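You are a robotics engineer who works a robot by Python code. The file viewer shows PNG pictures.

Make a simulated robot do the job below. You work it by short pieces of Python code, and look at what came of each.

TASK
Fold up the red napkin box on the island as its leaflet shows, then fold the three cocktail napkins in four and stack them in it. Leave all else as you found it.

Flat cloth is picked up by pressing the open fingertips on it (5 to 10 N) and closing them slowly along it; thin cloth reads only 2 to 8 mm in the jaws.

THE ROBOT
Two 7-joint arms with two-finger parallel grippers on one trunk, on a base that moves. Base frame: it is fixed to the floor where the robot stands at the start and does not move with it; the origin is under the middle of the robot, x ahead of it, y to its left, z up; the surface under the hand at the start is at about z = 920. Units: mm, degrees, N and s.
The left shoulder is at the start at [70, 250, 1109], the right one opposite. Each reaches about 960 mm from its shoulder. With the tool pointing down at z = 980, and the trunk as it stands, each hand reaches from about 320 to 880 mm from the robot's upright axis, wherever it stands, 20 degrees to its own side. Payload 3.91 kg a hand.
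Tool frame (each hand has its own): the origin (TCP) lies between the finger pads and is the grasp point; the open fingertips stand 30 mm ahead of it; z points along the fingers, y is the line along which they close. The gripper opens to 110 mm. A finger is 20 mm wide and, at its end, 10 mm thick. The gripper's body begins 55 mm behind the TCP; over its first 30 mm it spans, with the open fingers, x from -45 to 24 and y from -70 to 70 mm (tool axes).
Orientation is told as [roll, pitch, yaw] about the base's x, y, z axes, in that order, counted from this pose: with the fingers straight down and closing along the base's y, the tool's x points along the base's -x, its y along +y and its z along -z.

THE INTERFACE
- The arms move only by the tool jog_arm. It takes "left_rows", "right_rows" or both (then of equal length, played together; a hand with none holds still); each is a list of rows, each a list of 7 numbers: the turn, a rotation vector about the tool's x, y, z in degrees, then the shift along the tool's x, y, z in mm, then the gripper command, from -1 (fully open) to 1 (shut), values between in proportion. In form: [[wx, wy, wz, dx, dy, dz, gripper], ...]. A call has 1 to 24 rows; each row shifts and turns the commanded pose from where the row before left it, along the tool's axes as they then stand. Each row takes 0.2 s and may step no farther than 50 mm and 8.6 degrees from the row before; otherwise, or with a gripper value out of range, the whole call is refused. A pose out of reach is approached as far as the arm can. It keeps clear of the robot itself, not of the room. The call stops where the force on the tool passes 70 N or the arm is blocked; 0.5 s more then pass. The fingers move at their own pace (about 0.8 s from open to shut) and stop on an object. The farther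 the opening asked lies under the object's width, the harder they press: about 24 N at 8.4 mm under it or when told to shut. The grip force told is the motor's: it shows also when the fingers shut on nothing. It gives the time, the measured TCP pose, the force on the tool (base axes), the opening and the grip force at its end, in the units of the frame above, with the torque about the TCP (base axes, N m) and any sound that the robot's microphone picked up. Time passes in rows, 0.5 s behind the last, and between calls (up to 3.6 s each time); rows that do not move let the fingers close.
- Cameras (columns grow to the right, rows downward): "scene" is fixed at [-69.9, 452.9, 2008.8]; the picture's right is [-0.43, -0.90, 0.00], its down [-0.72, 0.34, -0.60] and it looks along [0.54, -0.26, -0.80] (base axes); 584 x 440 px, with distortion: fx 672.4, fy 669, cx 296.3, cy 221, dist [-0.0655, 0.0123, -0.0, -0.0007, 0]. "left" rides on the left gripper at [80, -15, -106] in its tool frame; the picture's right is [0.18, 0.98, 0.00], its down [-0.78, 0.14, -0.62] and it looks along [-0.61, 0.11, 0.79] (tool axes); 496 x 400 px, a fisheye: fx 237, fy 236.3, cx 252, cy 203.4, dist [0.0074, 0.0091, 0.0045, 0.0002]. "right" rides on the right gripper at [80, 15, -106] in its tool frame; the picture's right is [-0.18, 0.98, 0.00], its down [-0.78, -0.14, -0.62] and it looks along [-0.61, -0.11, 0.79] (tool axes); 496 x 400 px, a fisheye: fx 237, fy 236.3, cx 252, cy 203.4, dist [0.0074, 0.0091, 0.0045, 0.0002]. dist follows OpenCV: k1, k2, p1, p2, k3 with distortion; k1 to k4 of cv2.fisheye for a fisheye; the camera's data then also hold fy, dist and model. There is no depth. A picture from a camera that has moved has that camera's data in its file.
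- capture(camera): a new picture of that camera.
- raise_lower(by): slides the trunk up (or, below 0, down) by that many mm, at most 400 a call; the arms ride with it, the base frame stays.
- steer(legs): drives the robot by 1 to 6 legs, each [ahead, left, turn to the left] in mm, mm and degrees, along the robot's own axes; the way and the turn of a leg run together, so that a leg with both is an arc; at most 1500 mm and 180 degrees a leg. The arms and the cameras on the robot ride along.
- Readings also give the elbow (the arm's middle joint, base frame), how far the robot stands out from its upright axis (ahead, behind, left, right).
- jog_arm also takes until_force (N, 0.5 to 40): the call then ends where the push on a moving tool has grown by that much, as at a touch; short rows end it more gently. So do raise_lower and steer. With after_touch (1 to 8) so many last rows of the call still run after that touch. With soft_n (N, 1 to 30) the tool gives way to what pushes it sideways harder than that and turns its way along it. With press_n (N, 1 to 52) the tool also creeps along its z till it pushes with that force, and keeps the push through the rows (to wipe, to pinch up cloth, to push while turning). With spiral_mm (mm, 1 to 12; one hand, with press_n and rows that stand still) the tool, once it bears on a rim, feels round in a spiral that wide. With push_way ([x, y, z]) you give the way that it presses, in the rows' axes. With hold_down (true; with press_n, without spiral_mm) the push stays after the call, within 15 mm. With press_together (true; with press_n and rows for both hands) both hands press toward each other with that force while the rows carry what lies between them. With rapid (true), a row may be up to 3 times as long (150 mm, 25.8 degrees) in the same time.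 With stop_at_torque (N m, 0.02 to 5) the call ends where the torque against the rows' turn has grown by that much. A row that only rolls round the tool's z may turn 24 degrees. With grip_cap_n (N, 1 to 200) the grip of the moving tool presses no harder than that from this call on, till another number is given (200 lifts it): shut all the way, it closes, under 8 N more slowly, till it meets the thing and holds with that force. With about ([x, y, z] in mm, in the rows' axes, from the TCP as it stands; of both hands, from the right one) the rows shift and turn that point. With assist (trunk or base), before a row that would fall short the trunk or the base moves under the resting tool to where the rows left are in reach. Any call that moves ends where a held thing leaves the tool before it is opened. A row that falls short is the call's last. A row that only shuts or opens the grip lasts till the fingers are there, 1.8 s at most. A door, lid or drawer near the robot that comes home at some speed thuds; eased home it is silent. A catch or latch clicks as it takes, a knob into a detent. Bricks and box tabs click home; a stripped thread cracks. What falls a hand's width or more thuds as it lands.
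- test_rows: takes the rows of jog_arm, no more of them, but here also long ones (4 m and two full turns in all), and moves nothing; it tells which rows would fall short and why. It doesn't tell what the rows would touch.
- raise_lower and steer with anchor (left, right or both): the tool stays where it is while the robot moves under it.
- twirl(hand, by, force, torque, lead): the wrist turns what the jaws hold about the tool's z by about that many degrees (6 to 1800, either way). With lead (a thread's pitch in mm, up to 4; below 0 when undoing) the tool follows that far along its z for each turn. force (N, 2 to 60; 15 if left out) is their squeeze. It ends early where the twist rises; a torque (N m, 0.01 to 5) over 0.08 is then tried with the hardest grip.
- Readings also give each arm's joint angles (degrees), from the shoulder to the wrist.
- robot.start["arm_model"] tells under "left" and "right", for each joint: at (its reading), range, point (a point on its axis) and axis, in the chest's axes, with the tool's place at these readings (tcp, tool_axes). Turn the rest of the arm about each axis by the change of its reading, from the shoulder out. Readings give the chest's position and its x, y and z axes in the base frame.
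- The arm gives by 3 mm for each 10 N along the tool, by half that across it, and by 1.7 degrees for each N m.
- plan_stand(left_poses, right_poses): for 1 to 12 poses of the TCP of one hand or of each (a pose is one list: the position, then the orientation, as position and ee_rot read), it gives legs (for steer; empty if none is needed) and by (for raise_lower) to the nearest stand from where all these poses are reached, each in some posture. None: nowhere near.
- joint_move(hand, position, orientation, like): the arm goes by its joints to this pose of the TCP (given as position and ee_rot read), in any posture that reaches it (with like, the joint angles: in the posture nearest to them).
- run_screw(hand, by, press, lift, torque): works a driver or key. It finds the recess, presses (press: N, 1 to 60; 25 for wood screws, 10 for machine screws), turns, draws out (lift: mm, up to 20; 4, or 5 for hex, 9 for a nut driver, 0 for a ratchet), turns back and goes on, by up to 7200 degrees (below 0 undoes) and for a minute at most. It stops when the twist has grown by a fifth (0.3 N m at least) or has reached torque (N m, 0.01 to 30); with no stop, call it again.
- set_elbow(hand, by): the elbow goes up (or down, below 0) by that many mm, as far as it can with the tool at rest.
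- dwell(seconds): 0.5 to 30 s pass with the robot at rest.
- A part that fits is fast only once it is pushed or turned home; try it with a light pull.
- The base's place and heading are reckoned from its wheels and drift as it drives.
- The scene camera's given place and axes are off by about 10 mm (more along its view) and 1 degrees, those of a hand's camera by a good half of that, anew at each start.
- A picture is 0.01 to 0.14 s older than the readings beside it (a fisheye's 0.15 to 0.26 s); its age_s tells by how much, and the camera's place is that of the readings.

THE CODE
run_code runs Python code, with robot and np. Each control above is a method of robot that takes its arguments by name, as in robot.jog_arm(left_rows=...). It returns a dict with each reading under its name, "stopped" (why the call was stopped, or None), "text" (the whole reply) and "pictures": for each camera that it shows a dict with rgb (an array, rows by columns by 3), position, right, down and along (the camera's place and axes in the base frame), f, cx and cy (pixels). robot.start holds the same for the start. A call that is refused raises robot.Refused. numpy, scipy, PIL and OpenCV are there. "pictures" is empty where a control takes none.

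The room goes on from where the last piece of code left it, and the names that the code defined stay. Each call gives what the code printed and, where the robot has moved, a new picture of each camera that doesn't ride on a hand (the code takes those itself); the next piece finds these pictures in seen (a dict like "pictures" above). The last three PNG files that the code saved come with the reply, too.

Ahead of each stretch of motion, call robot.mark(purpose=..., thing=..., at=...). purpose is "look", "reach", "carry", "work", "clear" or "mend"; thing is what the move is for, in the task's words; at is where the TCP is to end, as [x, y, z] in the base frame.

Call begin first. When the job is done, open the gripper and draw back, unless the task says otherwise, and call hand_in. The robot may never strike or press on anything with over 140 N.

Request:
begin()

```text
The code runs in /workdir/runs/start0.
t: 0.0
left_position: [539.0, 429.8, 1101.9]
left_ee_rot: [-0.2, 0.3, 0.5]
left_contact_force: [0.0, 0.0, 0.0]
left_moment: [0.0, 0.0, 0.0]
left_finger_gap: 110.1
left_finger_force: 0.2
left_joint angles: [134.6, 64.0, -120.0, 98.7, 109.8, -98.1, 31.6]
left_elbow: [213.0, 601.9, 1236.0]
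right_position: [487.4, -104.1, 1120.4]
right_ee_rot: [-0.2, 0.1, 0.2]
right_contact_force: [0.0, 0.0, 0.0]
right_moment: [0.0, 0.0, 0.0]
right_finger_gap: 110.1
right_finger_force: 0.1
right_joint angles: [116.5, 33.9, -90.4, 108.6, -64.6, 96.5, -104.1]
right_elbow: [377.1, -456.0, 1262.0]
trunk travel left (down, up): [-544.0, 396.0]
robot x, y, heading: [3.3, 1.4, 0.2]
stands out: [590.0, 290.0, 680.0, 520.0]
chest position: [4.1, 1.2, 1108.9]
chest axes: [[1.0, 0.0, -0.0035], [0.0, 1.0, -0.001], [0.0035, 0.001, 1.0]]
at 0 s; pictures: scene
```

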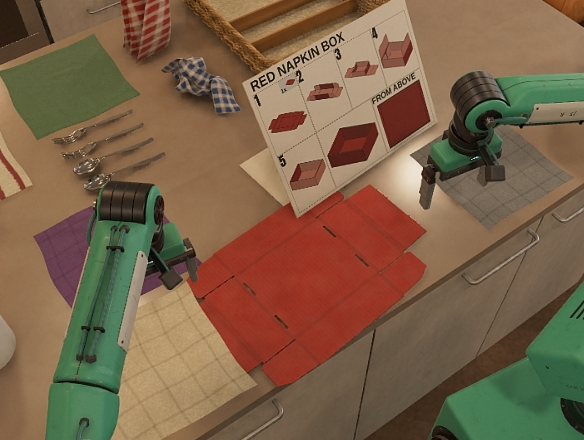

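```python
from PIL import Image
import cv2, json
print(robot.start.keys())
print(robot.start['arm_model'])
def cap(c):
    r=robot.capture(camera=c)
    return r['pictures'][c]
P={c:cap(c) for c in ['scene','left','right']}
for c,p in P.items():
    print(c,{k:v for k,v in p.items() if k!='rgb'})
Image.fromarray(P['scene']['rgb']).resize((1752,1320),Image.LANCZOS).save('s.png')
Image.fromarray(P['left']['rgb']).resize((1240,1000),Image.LANCZOS).save('l.png')
Image.fromarray(P['right']['rgb']).resize((1240,1000),Image.LANCZOS).save('r.png')
```

```text
dict_keys(['stopped', 'text', 't', 'left_position', 'left_ee_rot', 'left_contact_force', 'left_moment', 'left_finger_gap', 'left_finger_force', 'left_joint angles', 'left_elbow', 'right_position', 'right_ee_rot', 'right_contact_force', 'right_moment', 'right_finger_gap', 'right_finger_force', 'right_joint angles', 'right_elbow', 'trunk travel left (down, up)', 'robot x, y, heading', 'stands out', 'chest position', 'chest axes', 'pictures', 'arm_model'])
{'left': {'at': [134.56, 64.03, -120.03, 98.75, 109.8, -98.08, 31.62], 'range': [[-66.0, 170.0], [-23.0, 147.0], [-147.0, 147.0], [2.0, 144.0], [-164.0, 164.0], [-115.0, 115.0], [-172.0, 172.0]], 'point': [[66.1, 173.3, 0.7], [66.1, 248.9, 0.8], [103.4, 356.8, 37.9], [208.6, 600.8, 128.3], [317.8, 556.9, 152.0], [530.9, 428.2, 188.0], [531.0, 428.1, 133.0]], 'axis': [[0.0, -1.0, -0.001], [-0.7041, -0.0007, 0.7101], [-0.3109, -0.8987, -0.3092], [0.2901, 0.22, -0.9313], [-0.8473, 0.5115, -0.1431], [-0.5169, -0.856, 0.0005], [-0.002, 0.0017, 1.0]], 'slides': [False, False, False, False, False, False, False], 'tcp': [531.3, 427.8, -2.0], 'tool_axes': [[-1.0, -0.0086, -0.002], [-0.0086, 1.0, -0.0017], [0.002, -0.0017, -1.0]]}, 'right': {'at': [116.5, 33.86, -90.43, 108.55, -64.58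, 96.54, -104.12], 'range': [[-66.0, 170.0], [-23.0, 147.0], [-147.0, 147.0], [2.0, 144.0], [-164.0, 164.0], [-115.0, 115.0], [-172.0, 172.0]], 'point': [[66.1, -175.5, 0.4], [66.1, -251.1, 0.3], [155.1, -318.0, 45.0], [372.8, -457.5, 154.3], [418.4, -348.6, 176.3], [478.5, -106.0, 204.8], [478.8, -106.1, 149.8]], 'axis': [[0.0, -1.0, -0.001], [0.4494, 0.0009, -0.8933], [0.7418, -0.5575, 0.3727], [-0.4457, 0.0053, 0.8952], [0.239, 0.9644, 0.1133], [-0.9705, 0.2411, -0.0051], [0.0048, -0.0018, -1.0]], 'slides': [False, False, False, False, False, False, False], 'tcp': [479.4, -106.3, 14.8], 'tool_axes': [[-1.0, -0.0029, -0.0048], [-0.0029, 1.0, -0.0018], [0.0048, -0.0018, -1.0]]}}
scene {'position': array([ -69.9,  452.9, 2008.8]), 'right': array([-0.4307, -0.9025,  0.    ]), 'down': array([-0.7224,  0.3447, -0.5994]), 'along': array([ 0.541 , -0.2582, -0.8004]), 'f': 672.4, 'cx': 296.3, 'cy': 221.0, 'fy': 669.0, 'dist': array([-0.0655,  0.0123, -0.    , -0.0007,  0.    ]), 'model': 'radial', 'age_s': 0.068}
left {'position': array([ 459.2,  415. , 1209.1]), 'right': array([-0.186 ,  0.9825, -0.0028]), 'down': array([0.7783, 0.1491, 0.6099]), 'along': array([ 0.5997,  0.1114, -0.7925]), 'f': 237.0, 'cx': 252.0, 'cy': 203.4, 'fy': 236.3, 'dist': array([0.0074, 0.0091, 0.0045, 0.0002]), 'model': 'fisheye', 'age_s': 0.225}
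right {'position': array([ 406.7,  -90.3, 1226.7]), 'right': array([ 0.1759,  0.9844, -0.0045]), 'down': array([ 0.7781, -0.1362,  0.6133]), 'along': array([ 0.6031, -0.1115, -0.7899]), 'f': 237.0, 'cx': 252.0, 'cy': 203.4, 'fy': 236.3, 'dist': array([0.0074, 0.0091, 0.0045, 0.0002]), 'model': 'fisheye', 'age_s': 0.231}
at 0 s; pictures: s.png, l.png, r.png
```

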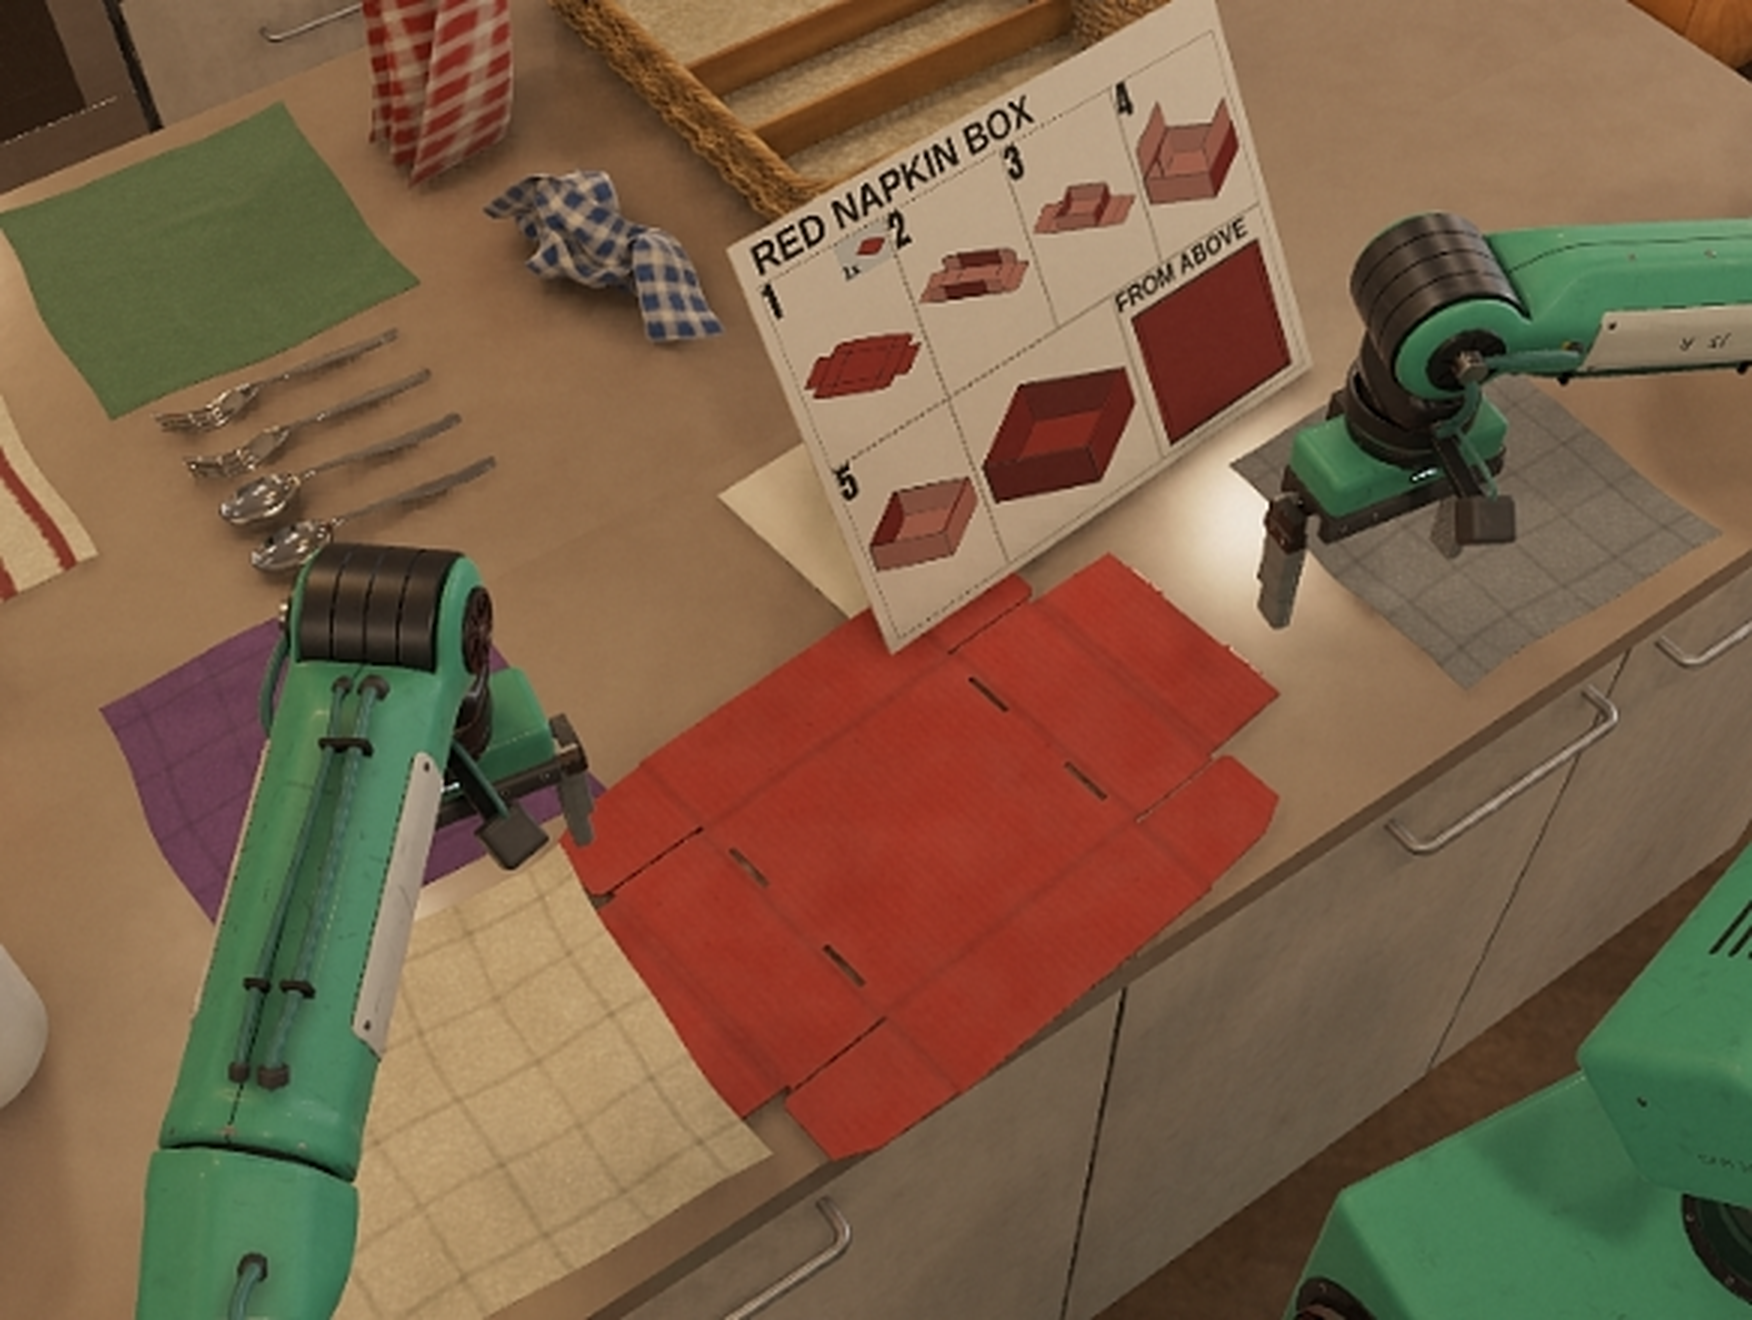

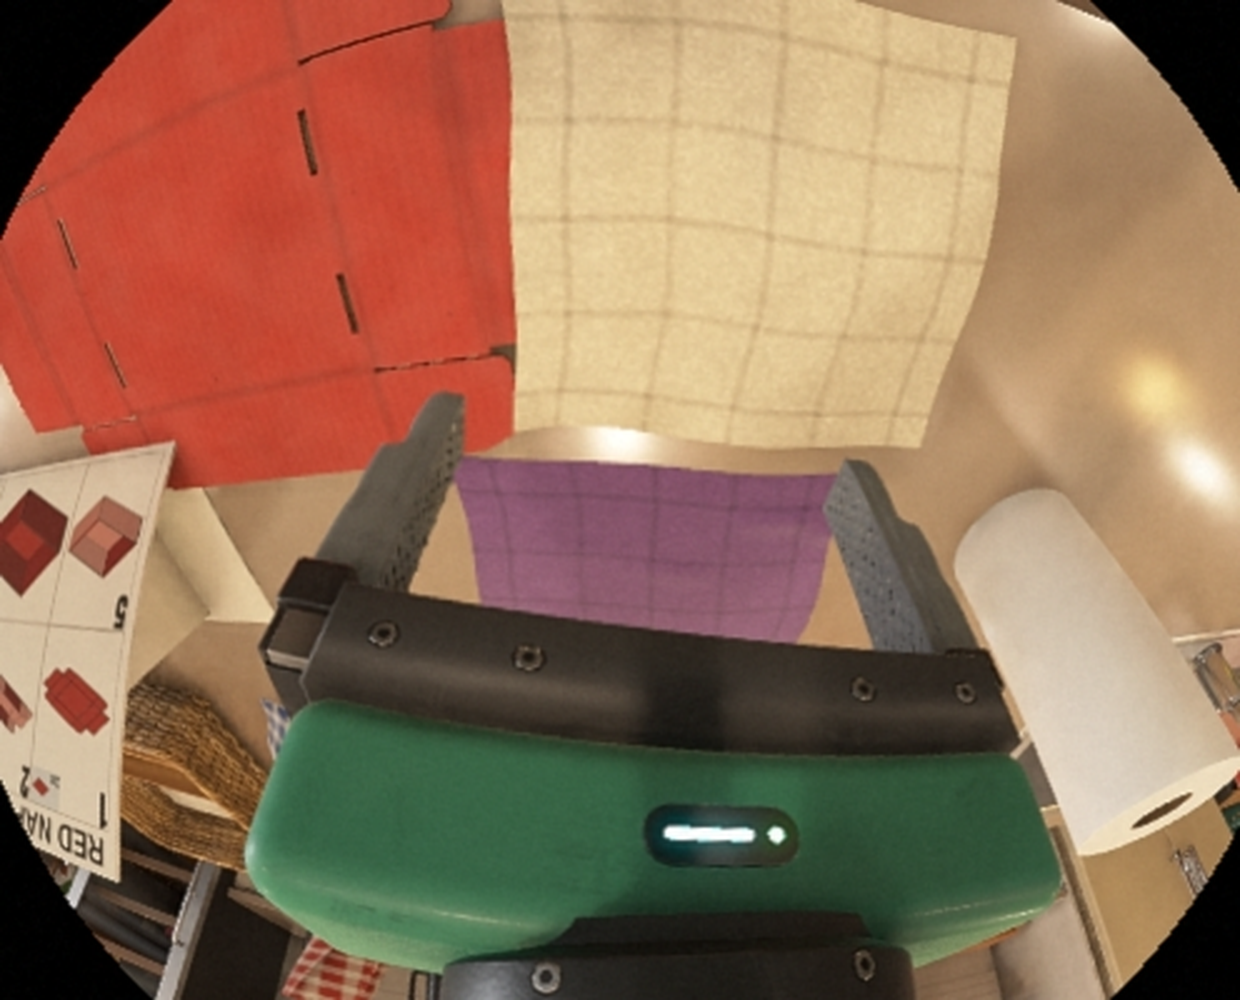

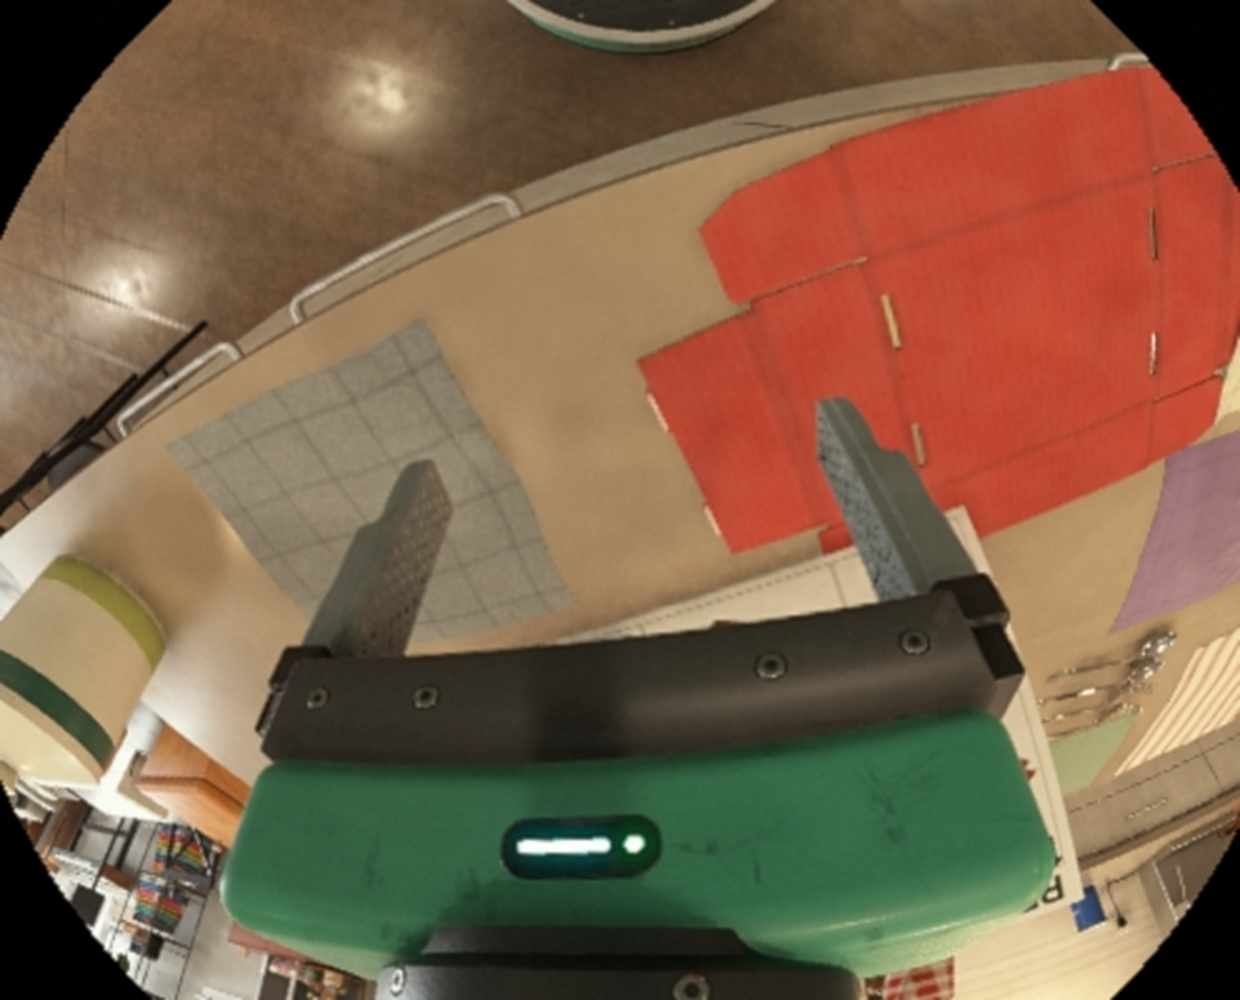

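```python
from scipy.spatial.transform import Rotation as Rot
def proj(p,X):
    X=np.asarray(X,float); sh=X.shape[:-1]; X=X.reshape(-1,3)
    d=X-p['position']
    x=d@p['right'];y=d@p['down'];z=d@p['along']
    D=p['dist']
    if p['model']=='fisheye':
        r=np.hypot(x,y); th=np.arctan2(r,z)
        td=th*(1+D[0]*th**2+D[1]*th**4+D[2]*th**6+D[3]*th**8)
        u=p['f']*td*x/np.maximum(r,1e-9)+p['cx']; v=p['fy']*td*y/np.maximum(r,1e-9)+p['cy']
    else:
        a=x/z;b=y/z;r2=a*a+b*b
        k=1+D[0]*r2+D[1]*r2**2+D[4]*r2**3
        u=p['f']*(a*k+2*D[2]*a*b+D[3]*(r2+2*a*a))+p['cx']; v=p['fy']*(b*k+D[2]*(r2+2*b*b)+2*D[3]*a*b)+p['cy']
    return np.stack([u,v],-1).reshape(sh+(2,))
def ray(p,uv):
    K=np.array([[p['f'],0,p['cx']],[0,p['fy'],p['cy']],[0,0,1]])
    uv=np.array(uv,float).reshape(-1,1,2)
    if p['model']=='fisheye':
        a=(uv[:,0,0]-p['cx'])/p['f'];b=(uv[:,0,1]-p['cy'])/p['fy'];td=np.hypot(a,b);th=td.copy();D=p['dist']
        for i in range(20): th=td/(1+D[0]*th**2+D[1]*th**4+D[2]*th**6+D[3]*th**8)
        v=np.stack([np.sin(th)*a/np.maximum(td,1e-9),np.sin(th)*b/np.maximum(td,1e-9),np.cos(th)],-1)
    else:
        n=cv2.undistortPoints(uv,K,np.array(p['dist']))[:,0]
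        v=np.c_[n,np.ones(len(n))]
    M=np.stack([p['right'],p['down'],p['along']])
    v=v@M
    return v/np.linalg.norm(v,axis=1,keepdims=True)
def hit(p,uv,z=920):
    r=ray(p,uv); t=(z-p['position'][2])/r[:,2]
    return p['position']+r*t[:,None]
def ortho(p,x0,x1,y0,y1,z=920,s=2.0,grid=50,name=None):
    # image: up=+x, left=+y
    xs=x1-np.arange(int((x1-x0)*s))/s; ys=y1-np.arange(int((y1-y0)*s))/s
    Y,X=np.meshgrid(ys,xs)
    uv=proj(p,np.stack([X,Y,np.full_like(X,z)],-1)).astype(np.float32)
    im=cv2.remap(p['rgb'],uv[...,0],uv[...,1],cv2.INTER_CUBIC)
    im=np.ascontiguousarray(im)
    if grid:
        ov=im.copy()
        for x in range(int(np.ceil(x0/grid)*grid),int(x1)+1,grid):
            r=int(round((x1-x)*s)); cv2.line(ov,(0,r),(im.shape[1],r),(0,255,255),1)
        for y in range(int(np.ceil(y0/grid)*grid),int(y1)+1,grid):
            c=int(round((y1-y)*s)); cv2.line(ov,(c,0),(c,im.shape[0]),(0,255,255),1)
        im=cv2.addWeighted(ov,0.3,im,0.7,0)
        for x in range(int(np.ceil(x0/grid)*grid),int(x1)+1,grid):
            r=int(round((x1-x)*s)); cv2.putText(im,str(x),(2,r-2),0,0.45,(255,255,0),1)
        for y in range(int(np.ceil(y0/grid)*grid),int(y1)+1,grid):
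            c=int(round((y1-y)*s)); cv2.putText(im,str(y),(c+2,12),0,0.45,(255,255,0),1)
    if name: Image.fromarray(im).save(name)
    return im
def crop(p,u0,v0,u1,v1,s=4,name='c.png'):
    im=Image.fromarray(p['rgb']).crop((u0,v0,u1,v1)).resize((int((u1-u0)*s),int((v1-v0)*s)),Image.LANCZOS)
    im.save(name); return im
P0=P
ortho(P['scene'],300,1250,-500,800,s=1.3,name='o.png')
ortho(P['left'],300,900,-200,800,s=1.6,name='ol.png')
ortho(P['right'],300,900,-500,500,s=1.6,name='or.png')
```

```text
at 0 s; pictures: o.png, ol.png, or.png
```

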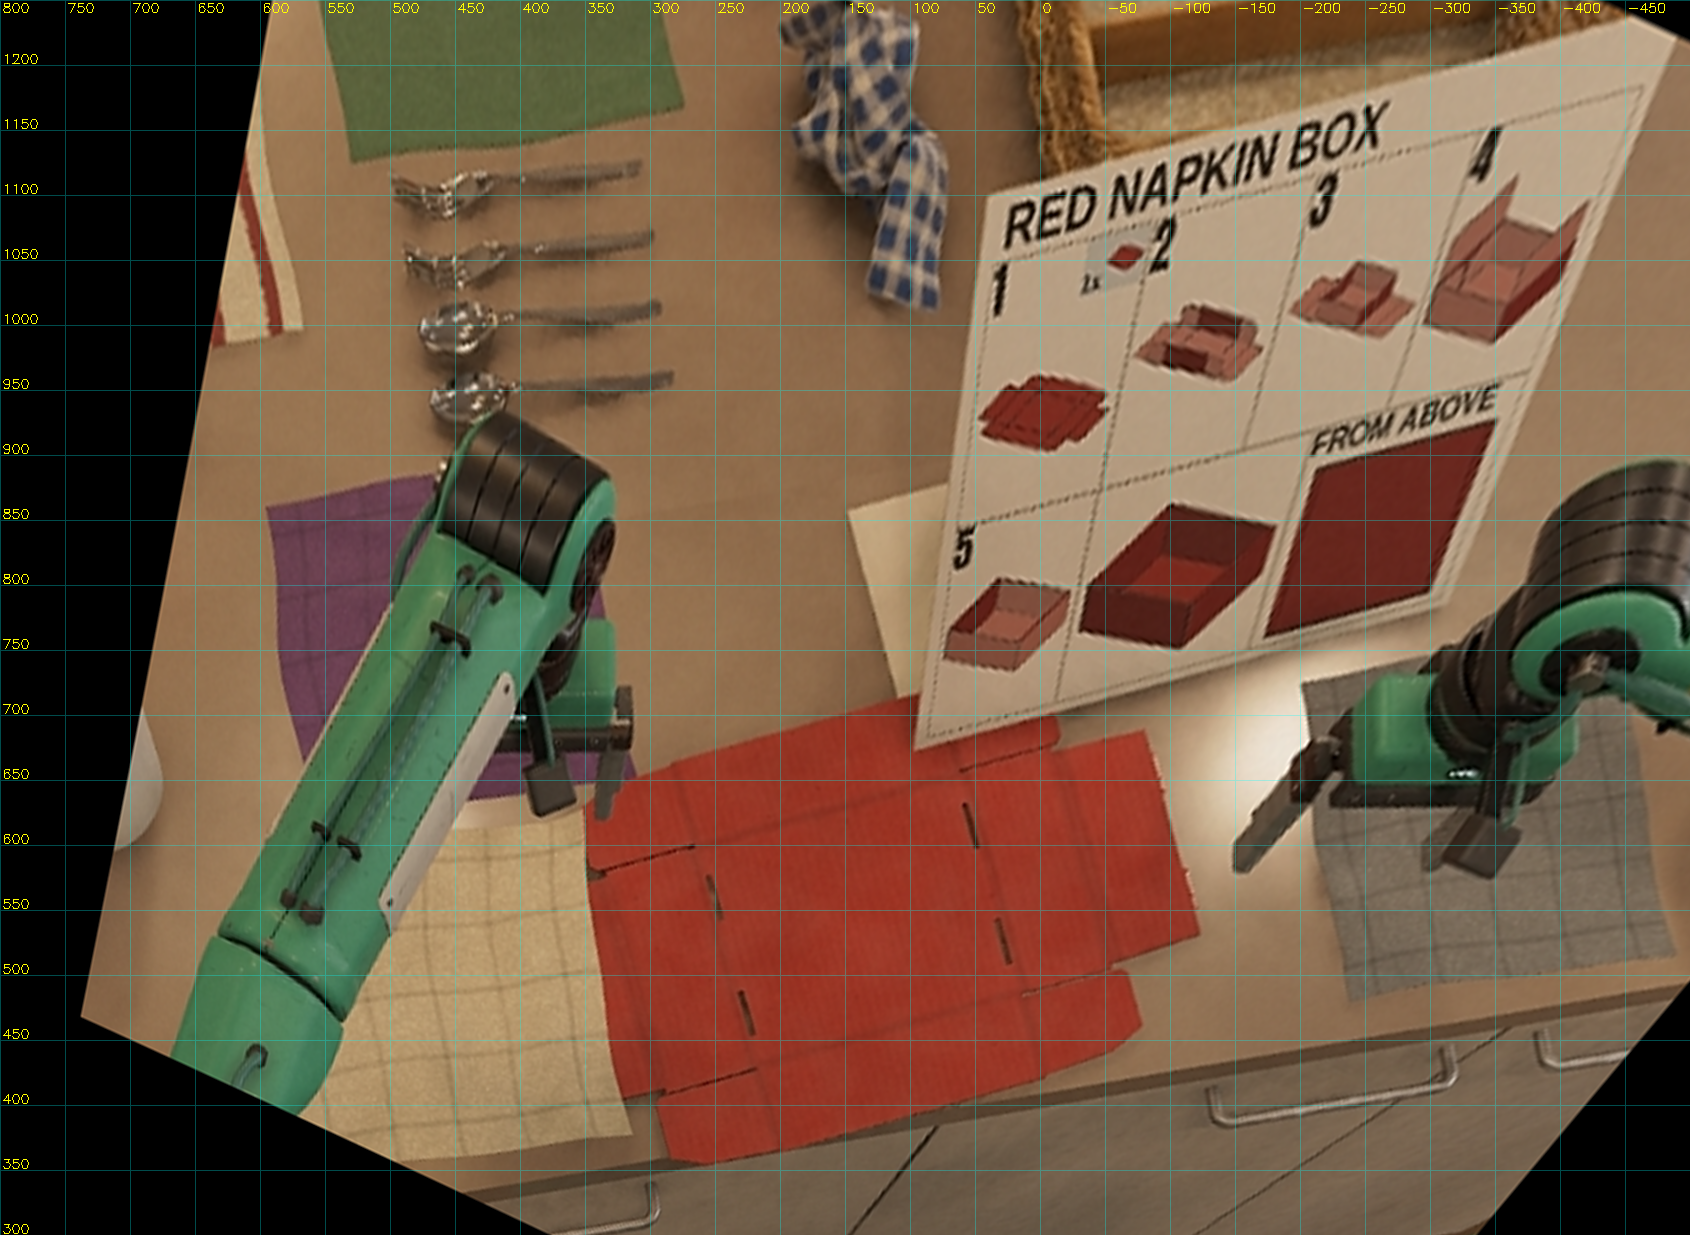

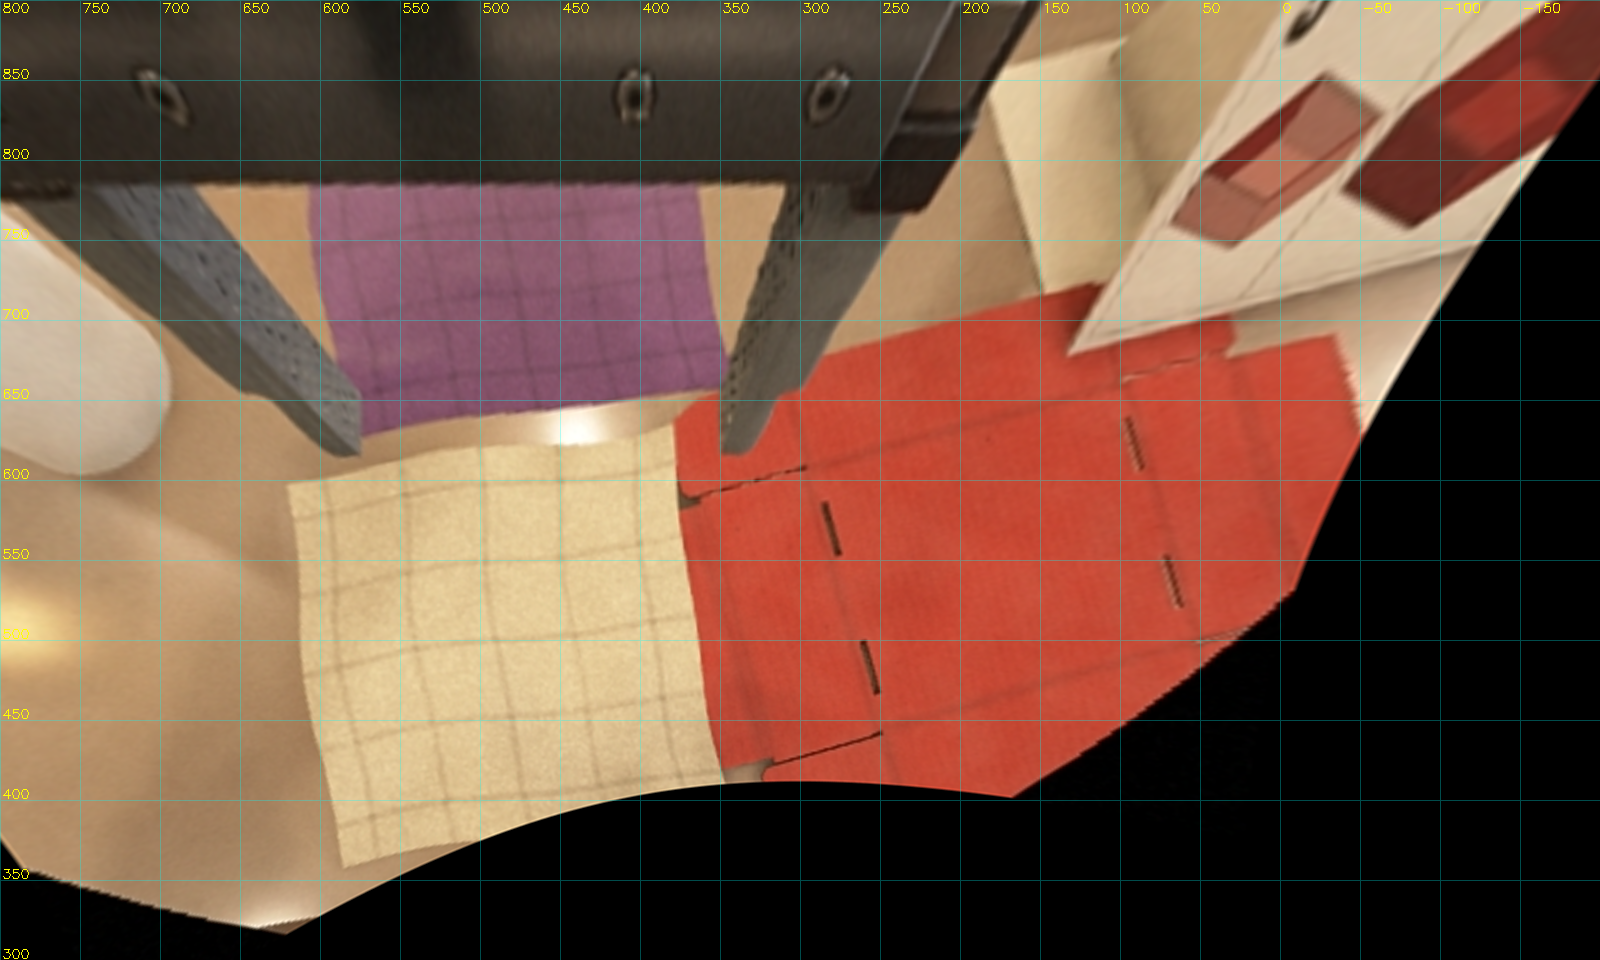

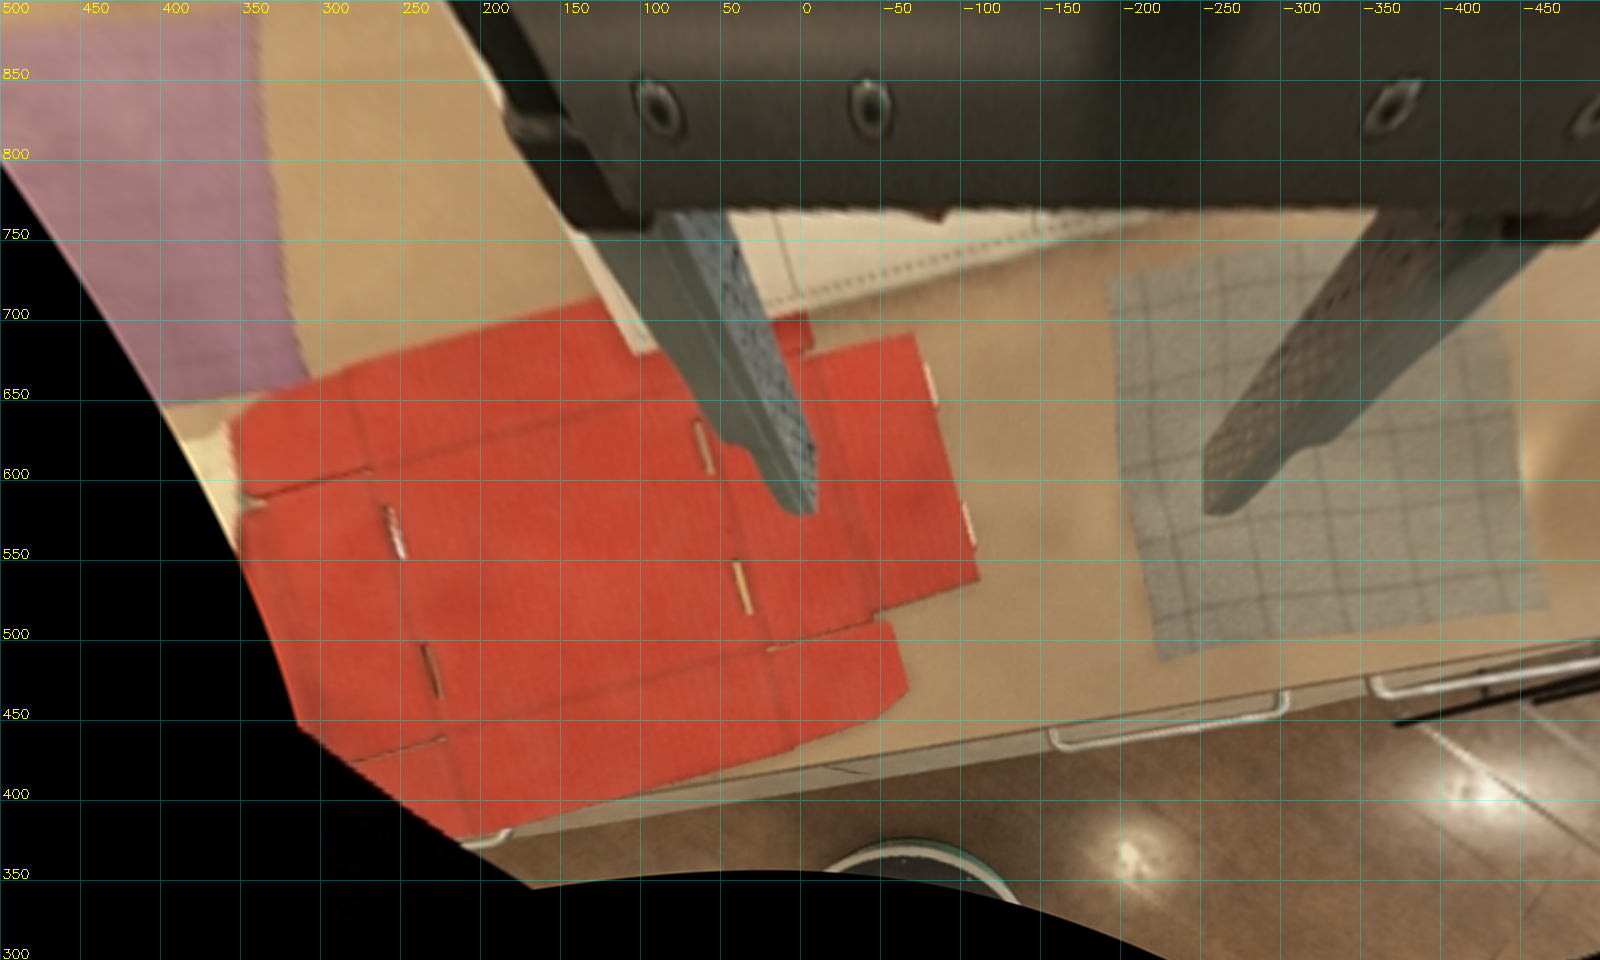

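```python
ims=[cap('scene')['rgb'].astype(float) for i in range(8)]
av=np.mean(ims,0).astype(np.uint8)
src=np.float32([[727,245],[1212,-8],[1311,368],[893,654]])/3-1/3
dst=np.float32([[0,0],[1500,0],[1500,1100],[0,1100]])
H=cv2.getPerspectiveTransform(src,dst)
Image.fromarray(cv2.warpPerspective(av,H,(1500,1100),flags=cv2.INTER_LANCZOS4)).save('leaf.png')
im=Image.fromarray(P['left']['rgb']).crop((0,160,100,360)).rotate(180).resize((600,1200),Image.LANCZOS); im.save('leaf2.png')
```

```text
at 0 s; pictures: leaf.png, leaf2.png
```

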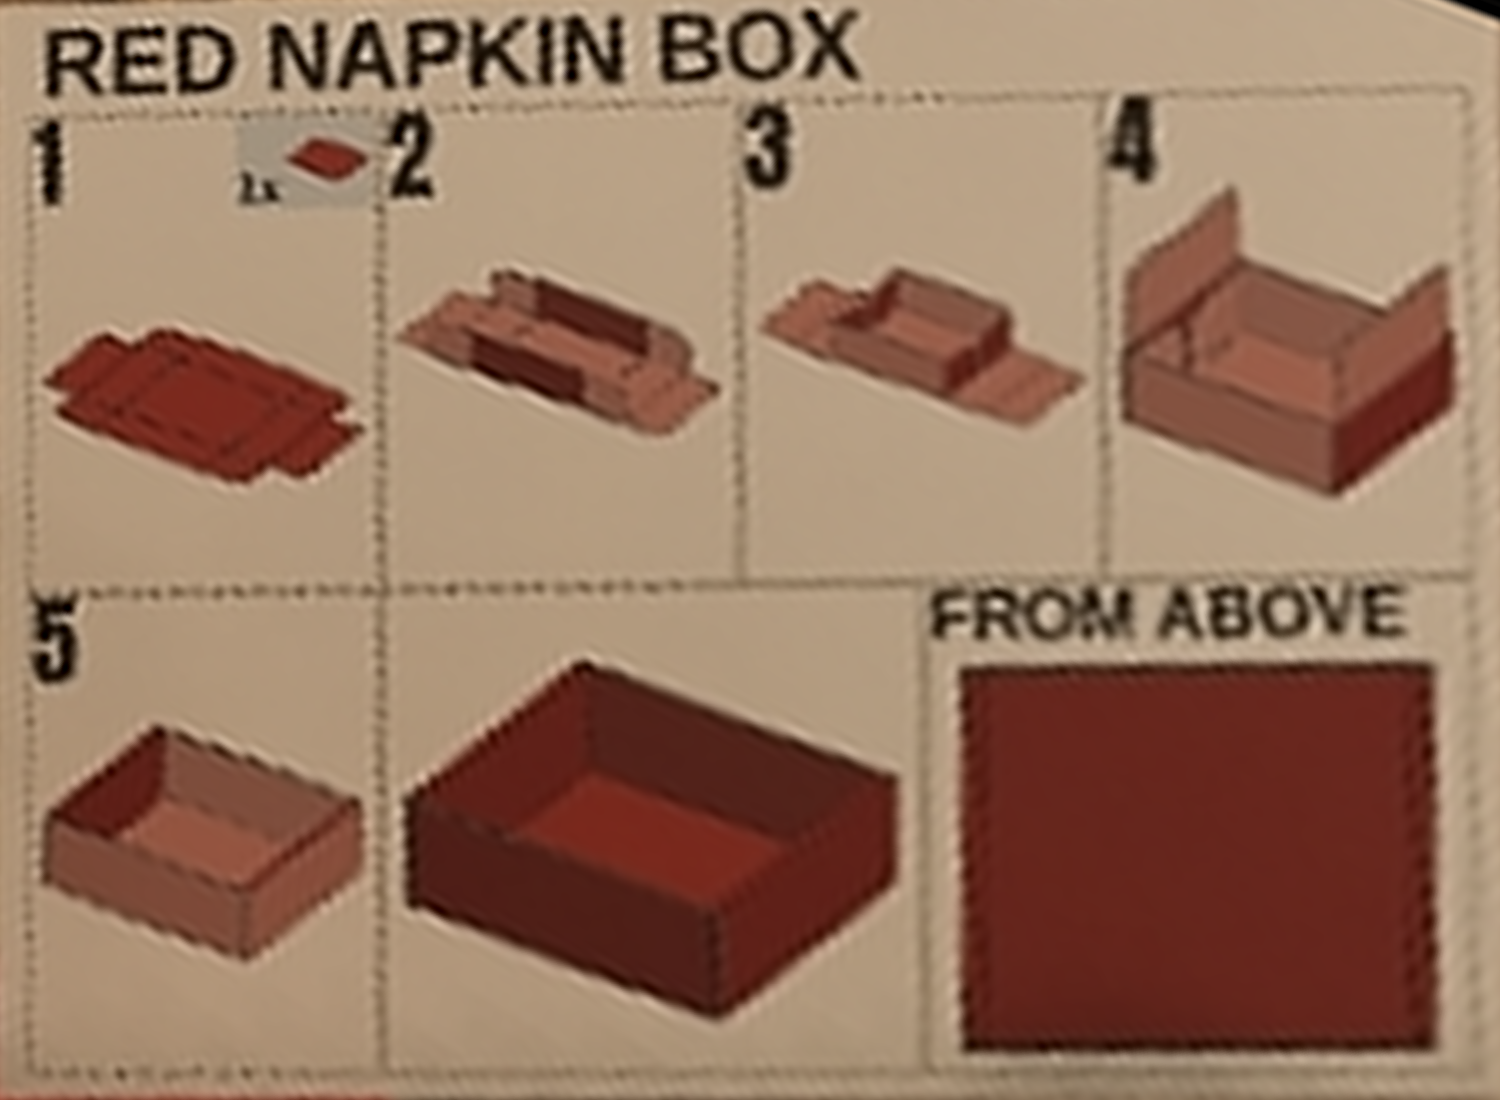

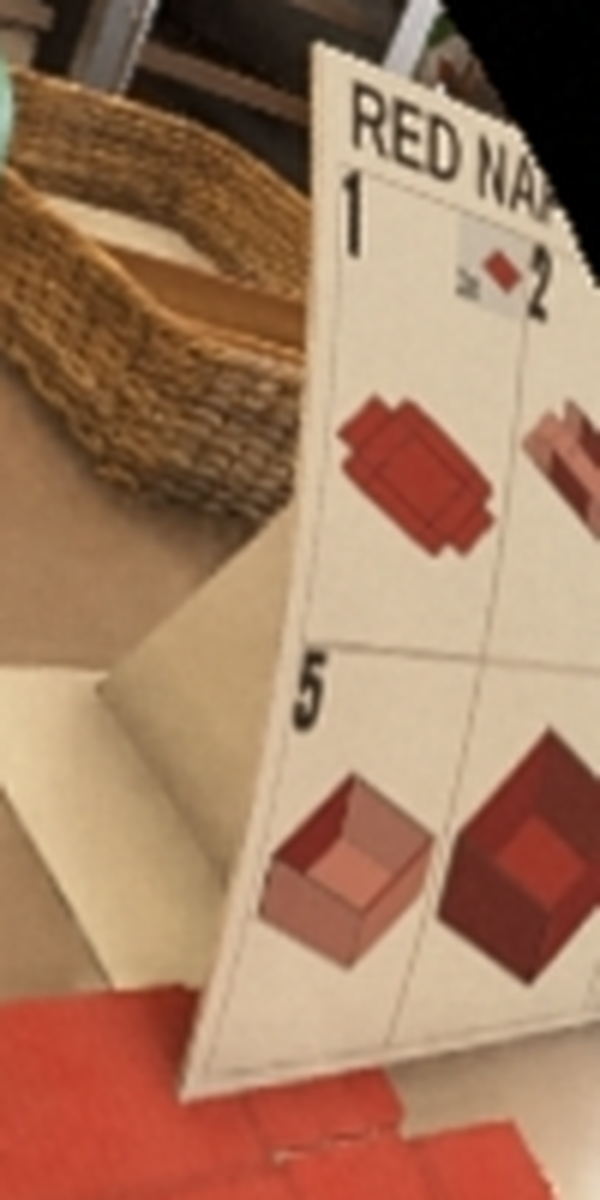

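```python
def capn(c,n=6):
    ps=[cap(c) for i in range(n)]
    p=dict(ps[-1]); p['rgb']=np.mean([q['rgb'].astype(float) for q in ps],0).round().astype(np.uint8)
    return p
P0={c:capn(c,10) for c in ['scene','left','right']}
def gcrop(p,u0,v0,u1,v1,s=6,name='c.png',step=10):
    im=cv2.resize(p['rgb'][v0:v1,u0:u1],None,fx=s,fy=s,interpolation=cv2.INTER_CUBIC)
    for u in range((u0//step+1)*step,u1,step):
        c=int((u-u0+0.5)*s); cv2.line(im,(c,0),(c,6),(0,255,255),1)
        if u%(2*step)==0: cv2.putText(im,str(u),(c-12,18),0,0.4,(0,255,255),1)
    for v in range((v0//step+1)*step,v1,step):
        r=int((v-v0+0.5)*s); cv2.line(im,(0,r),(6,r),(0,255,255),1)
        if v%(2*step)==0: cv2.putText(im,str(v),(8,r+4),0,0.4,(0,255,255),1)
    Image.fromarray(im).save(name); return im
gcrop(P0['scene'],170,170,440,400,6,'a.png')
gcrop(P0['left'],0,0,230,260,6,'b.png')
gcrop(P0['right'],240,10,496,240,6,'c.png')
```

```text
at 0 s; pictures: a.png, b.png, c.png
```

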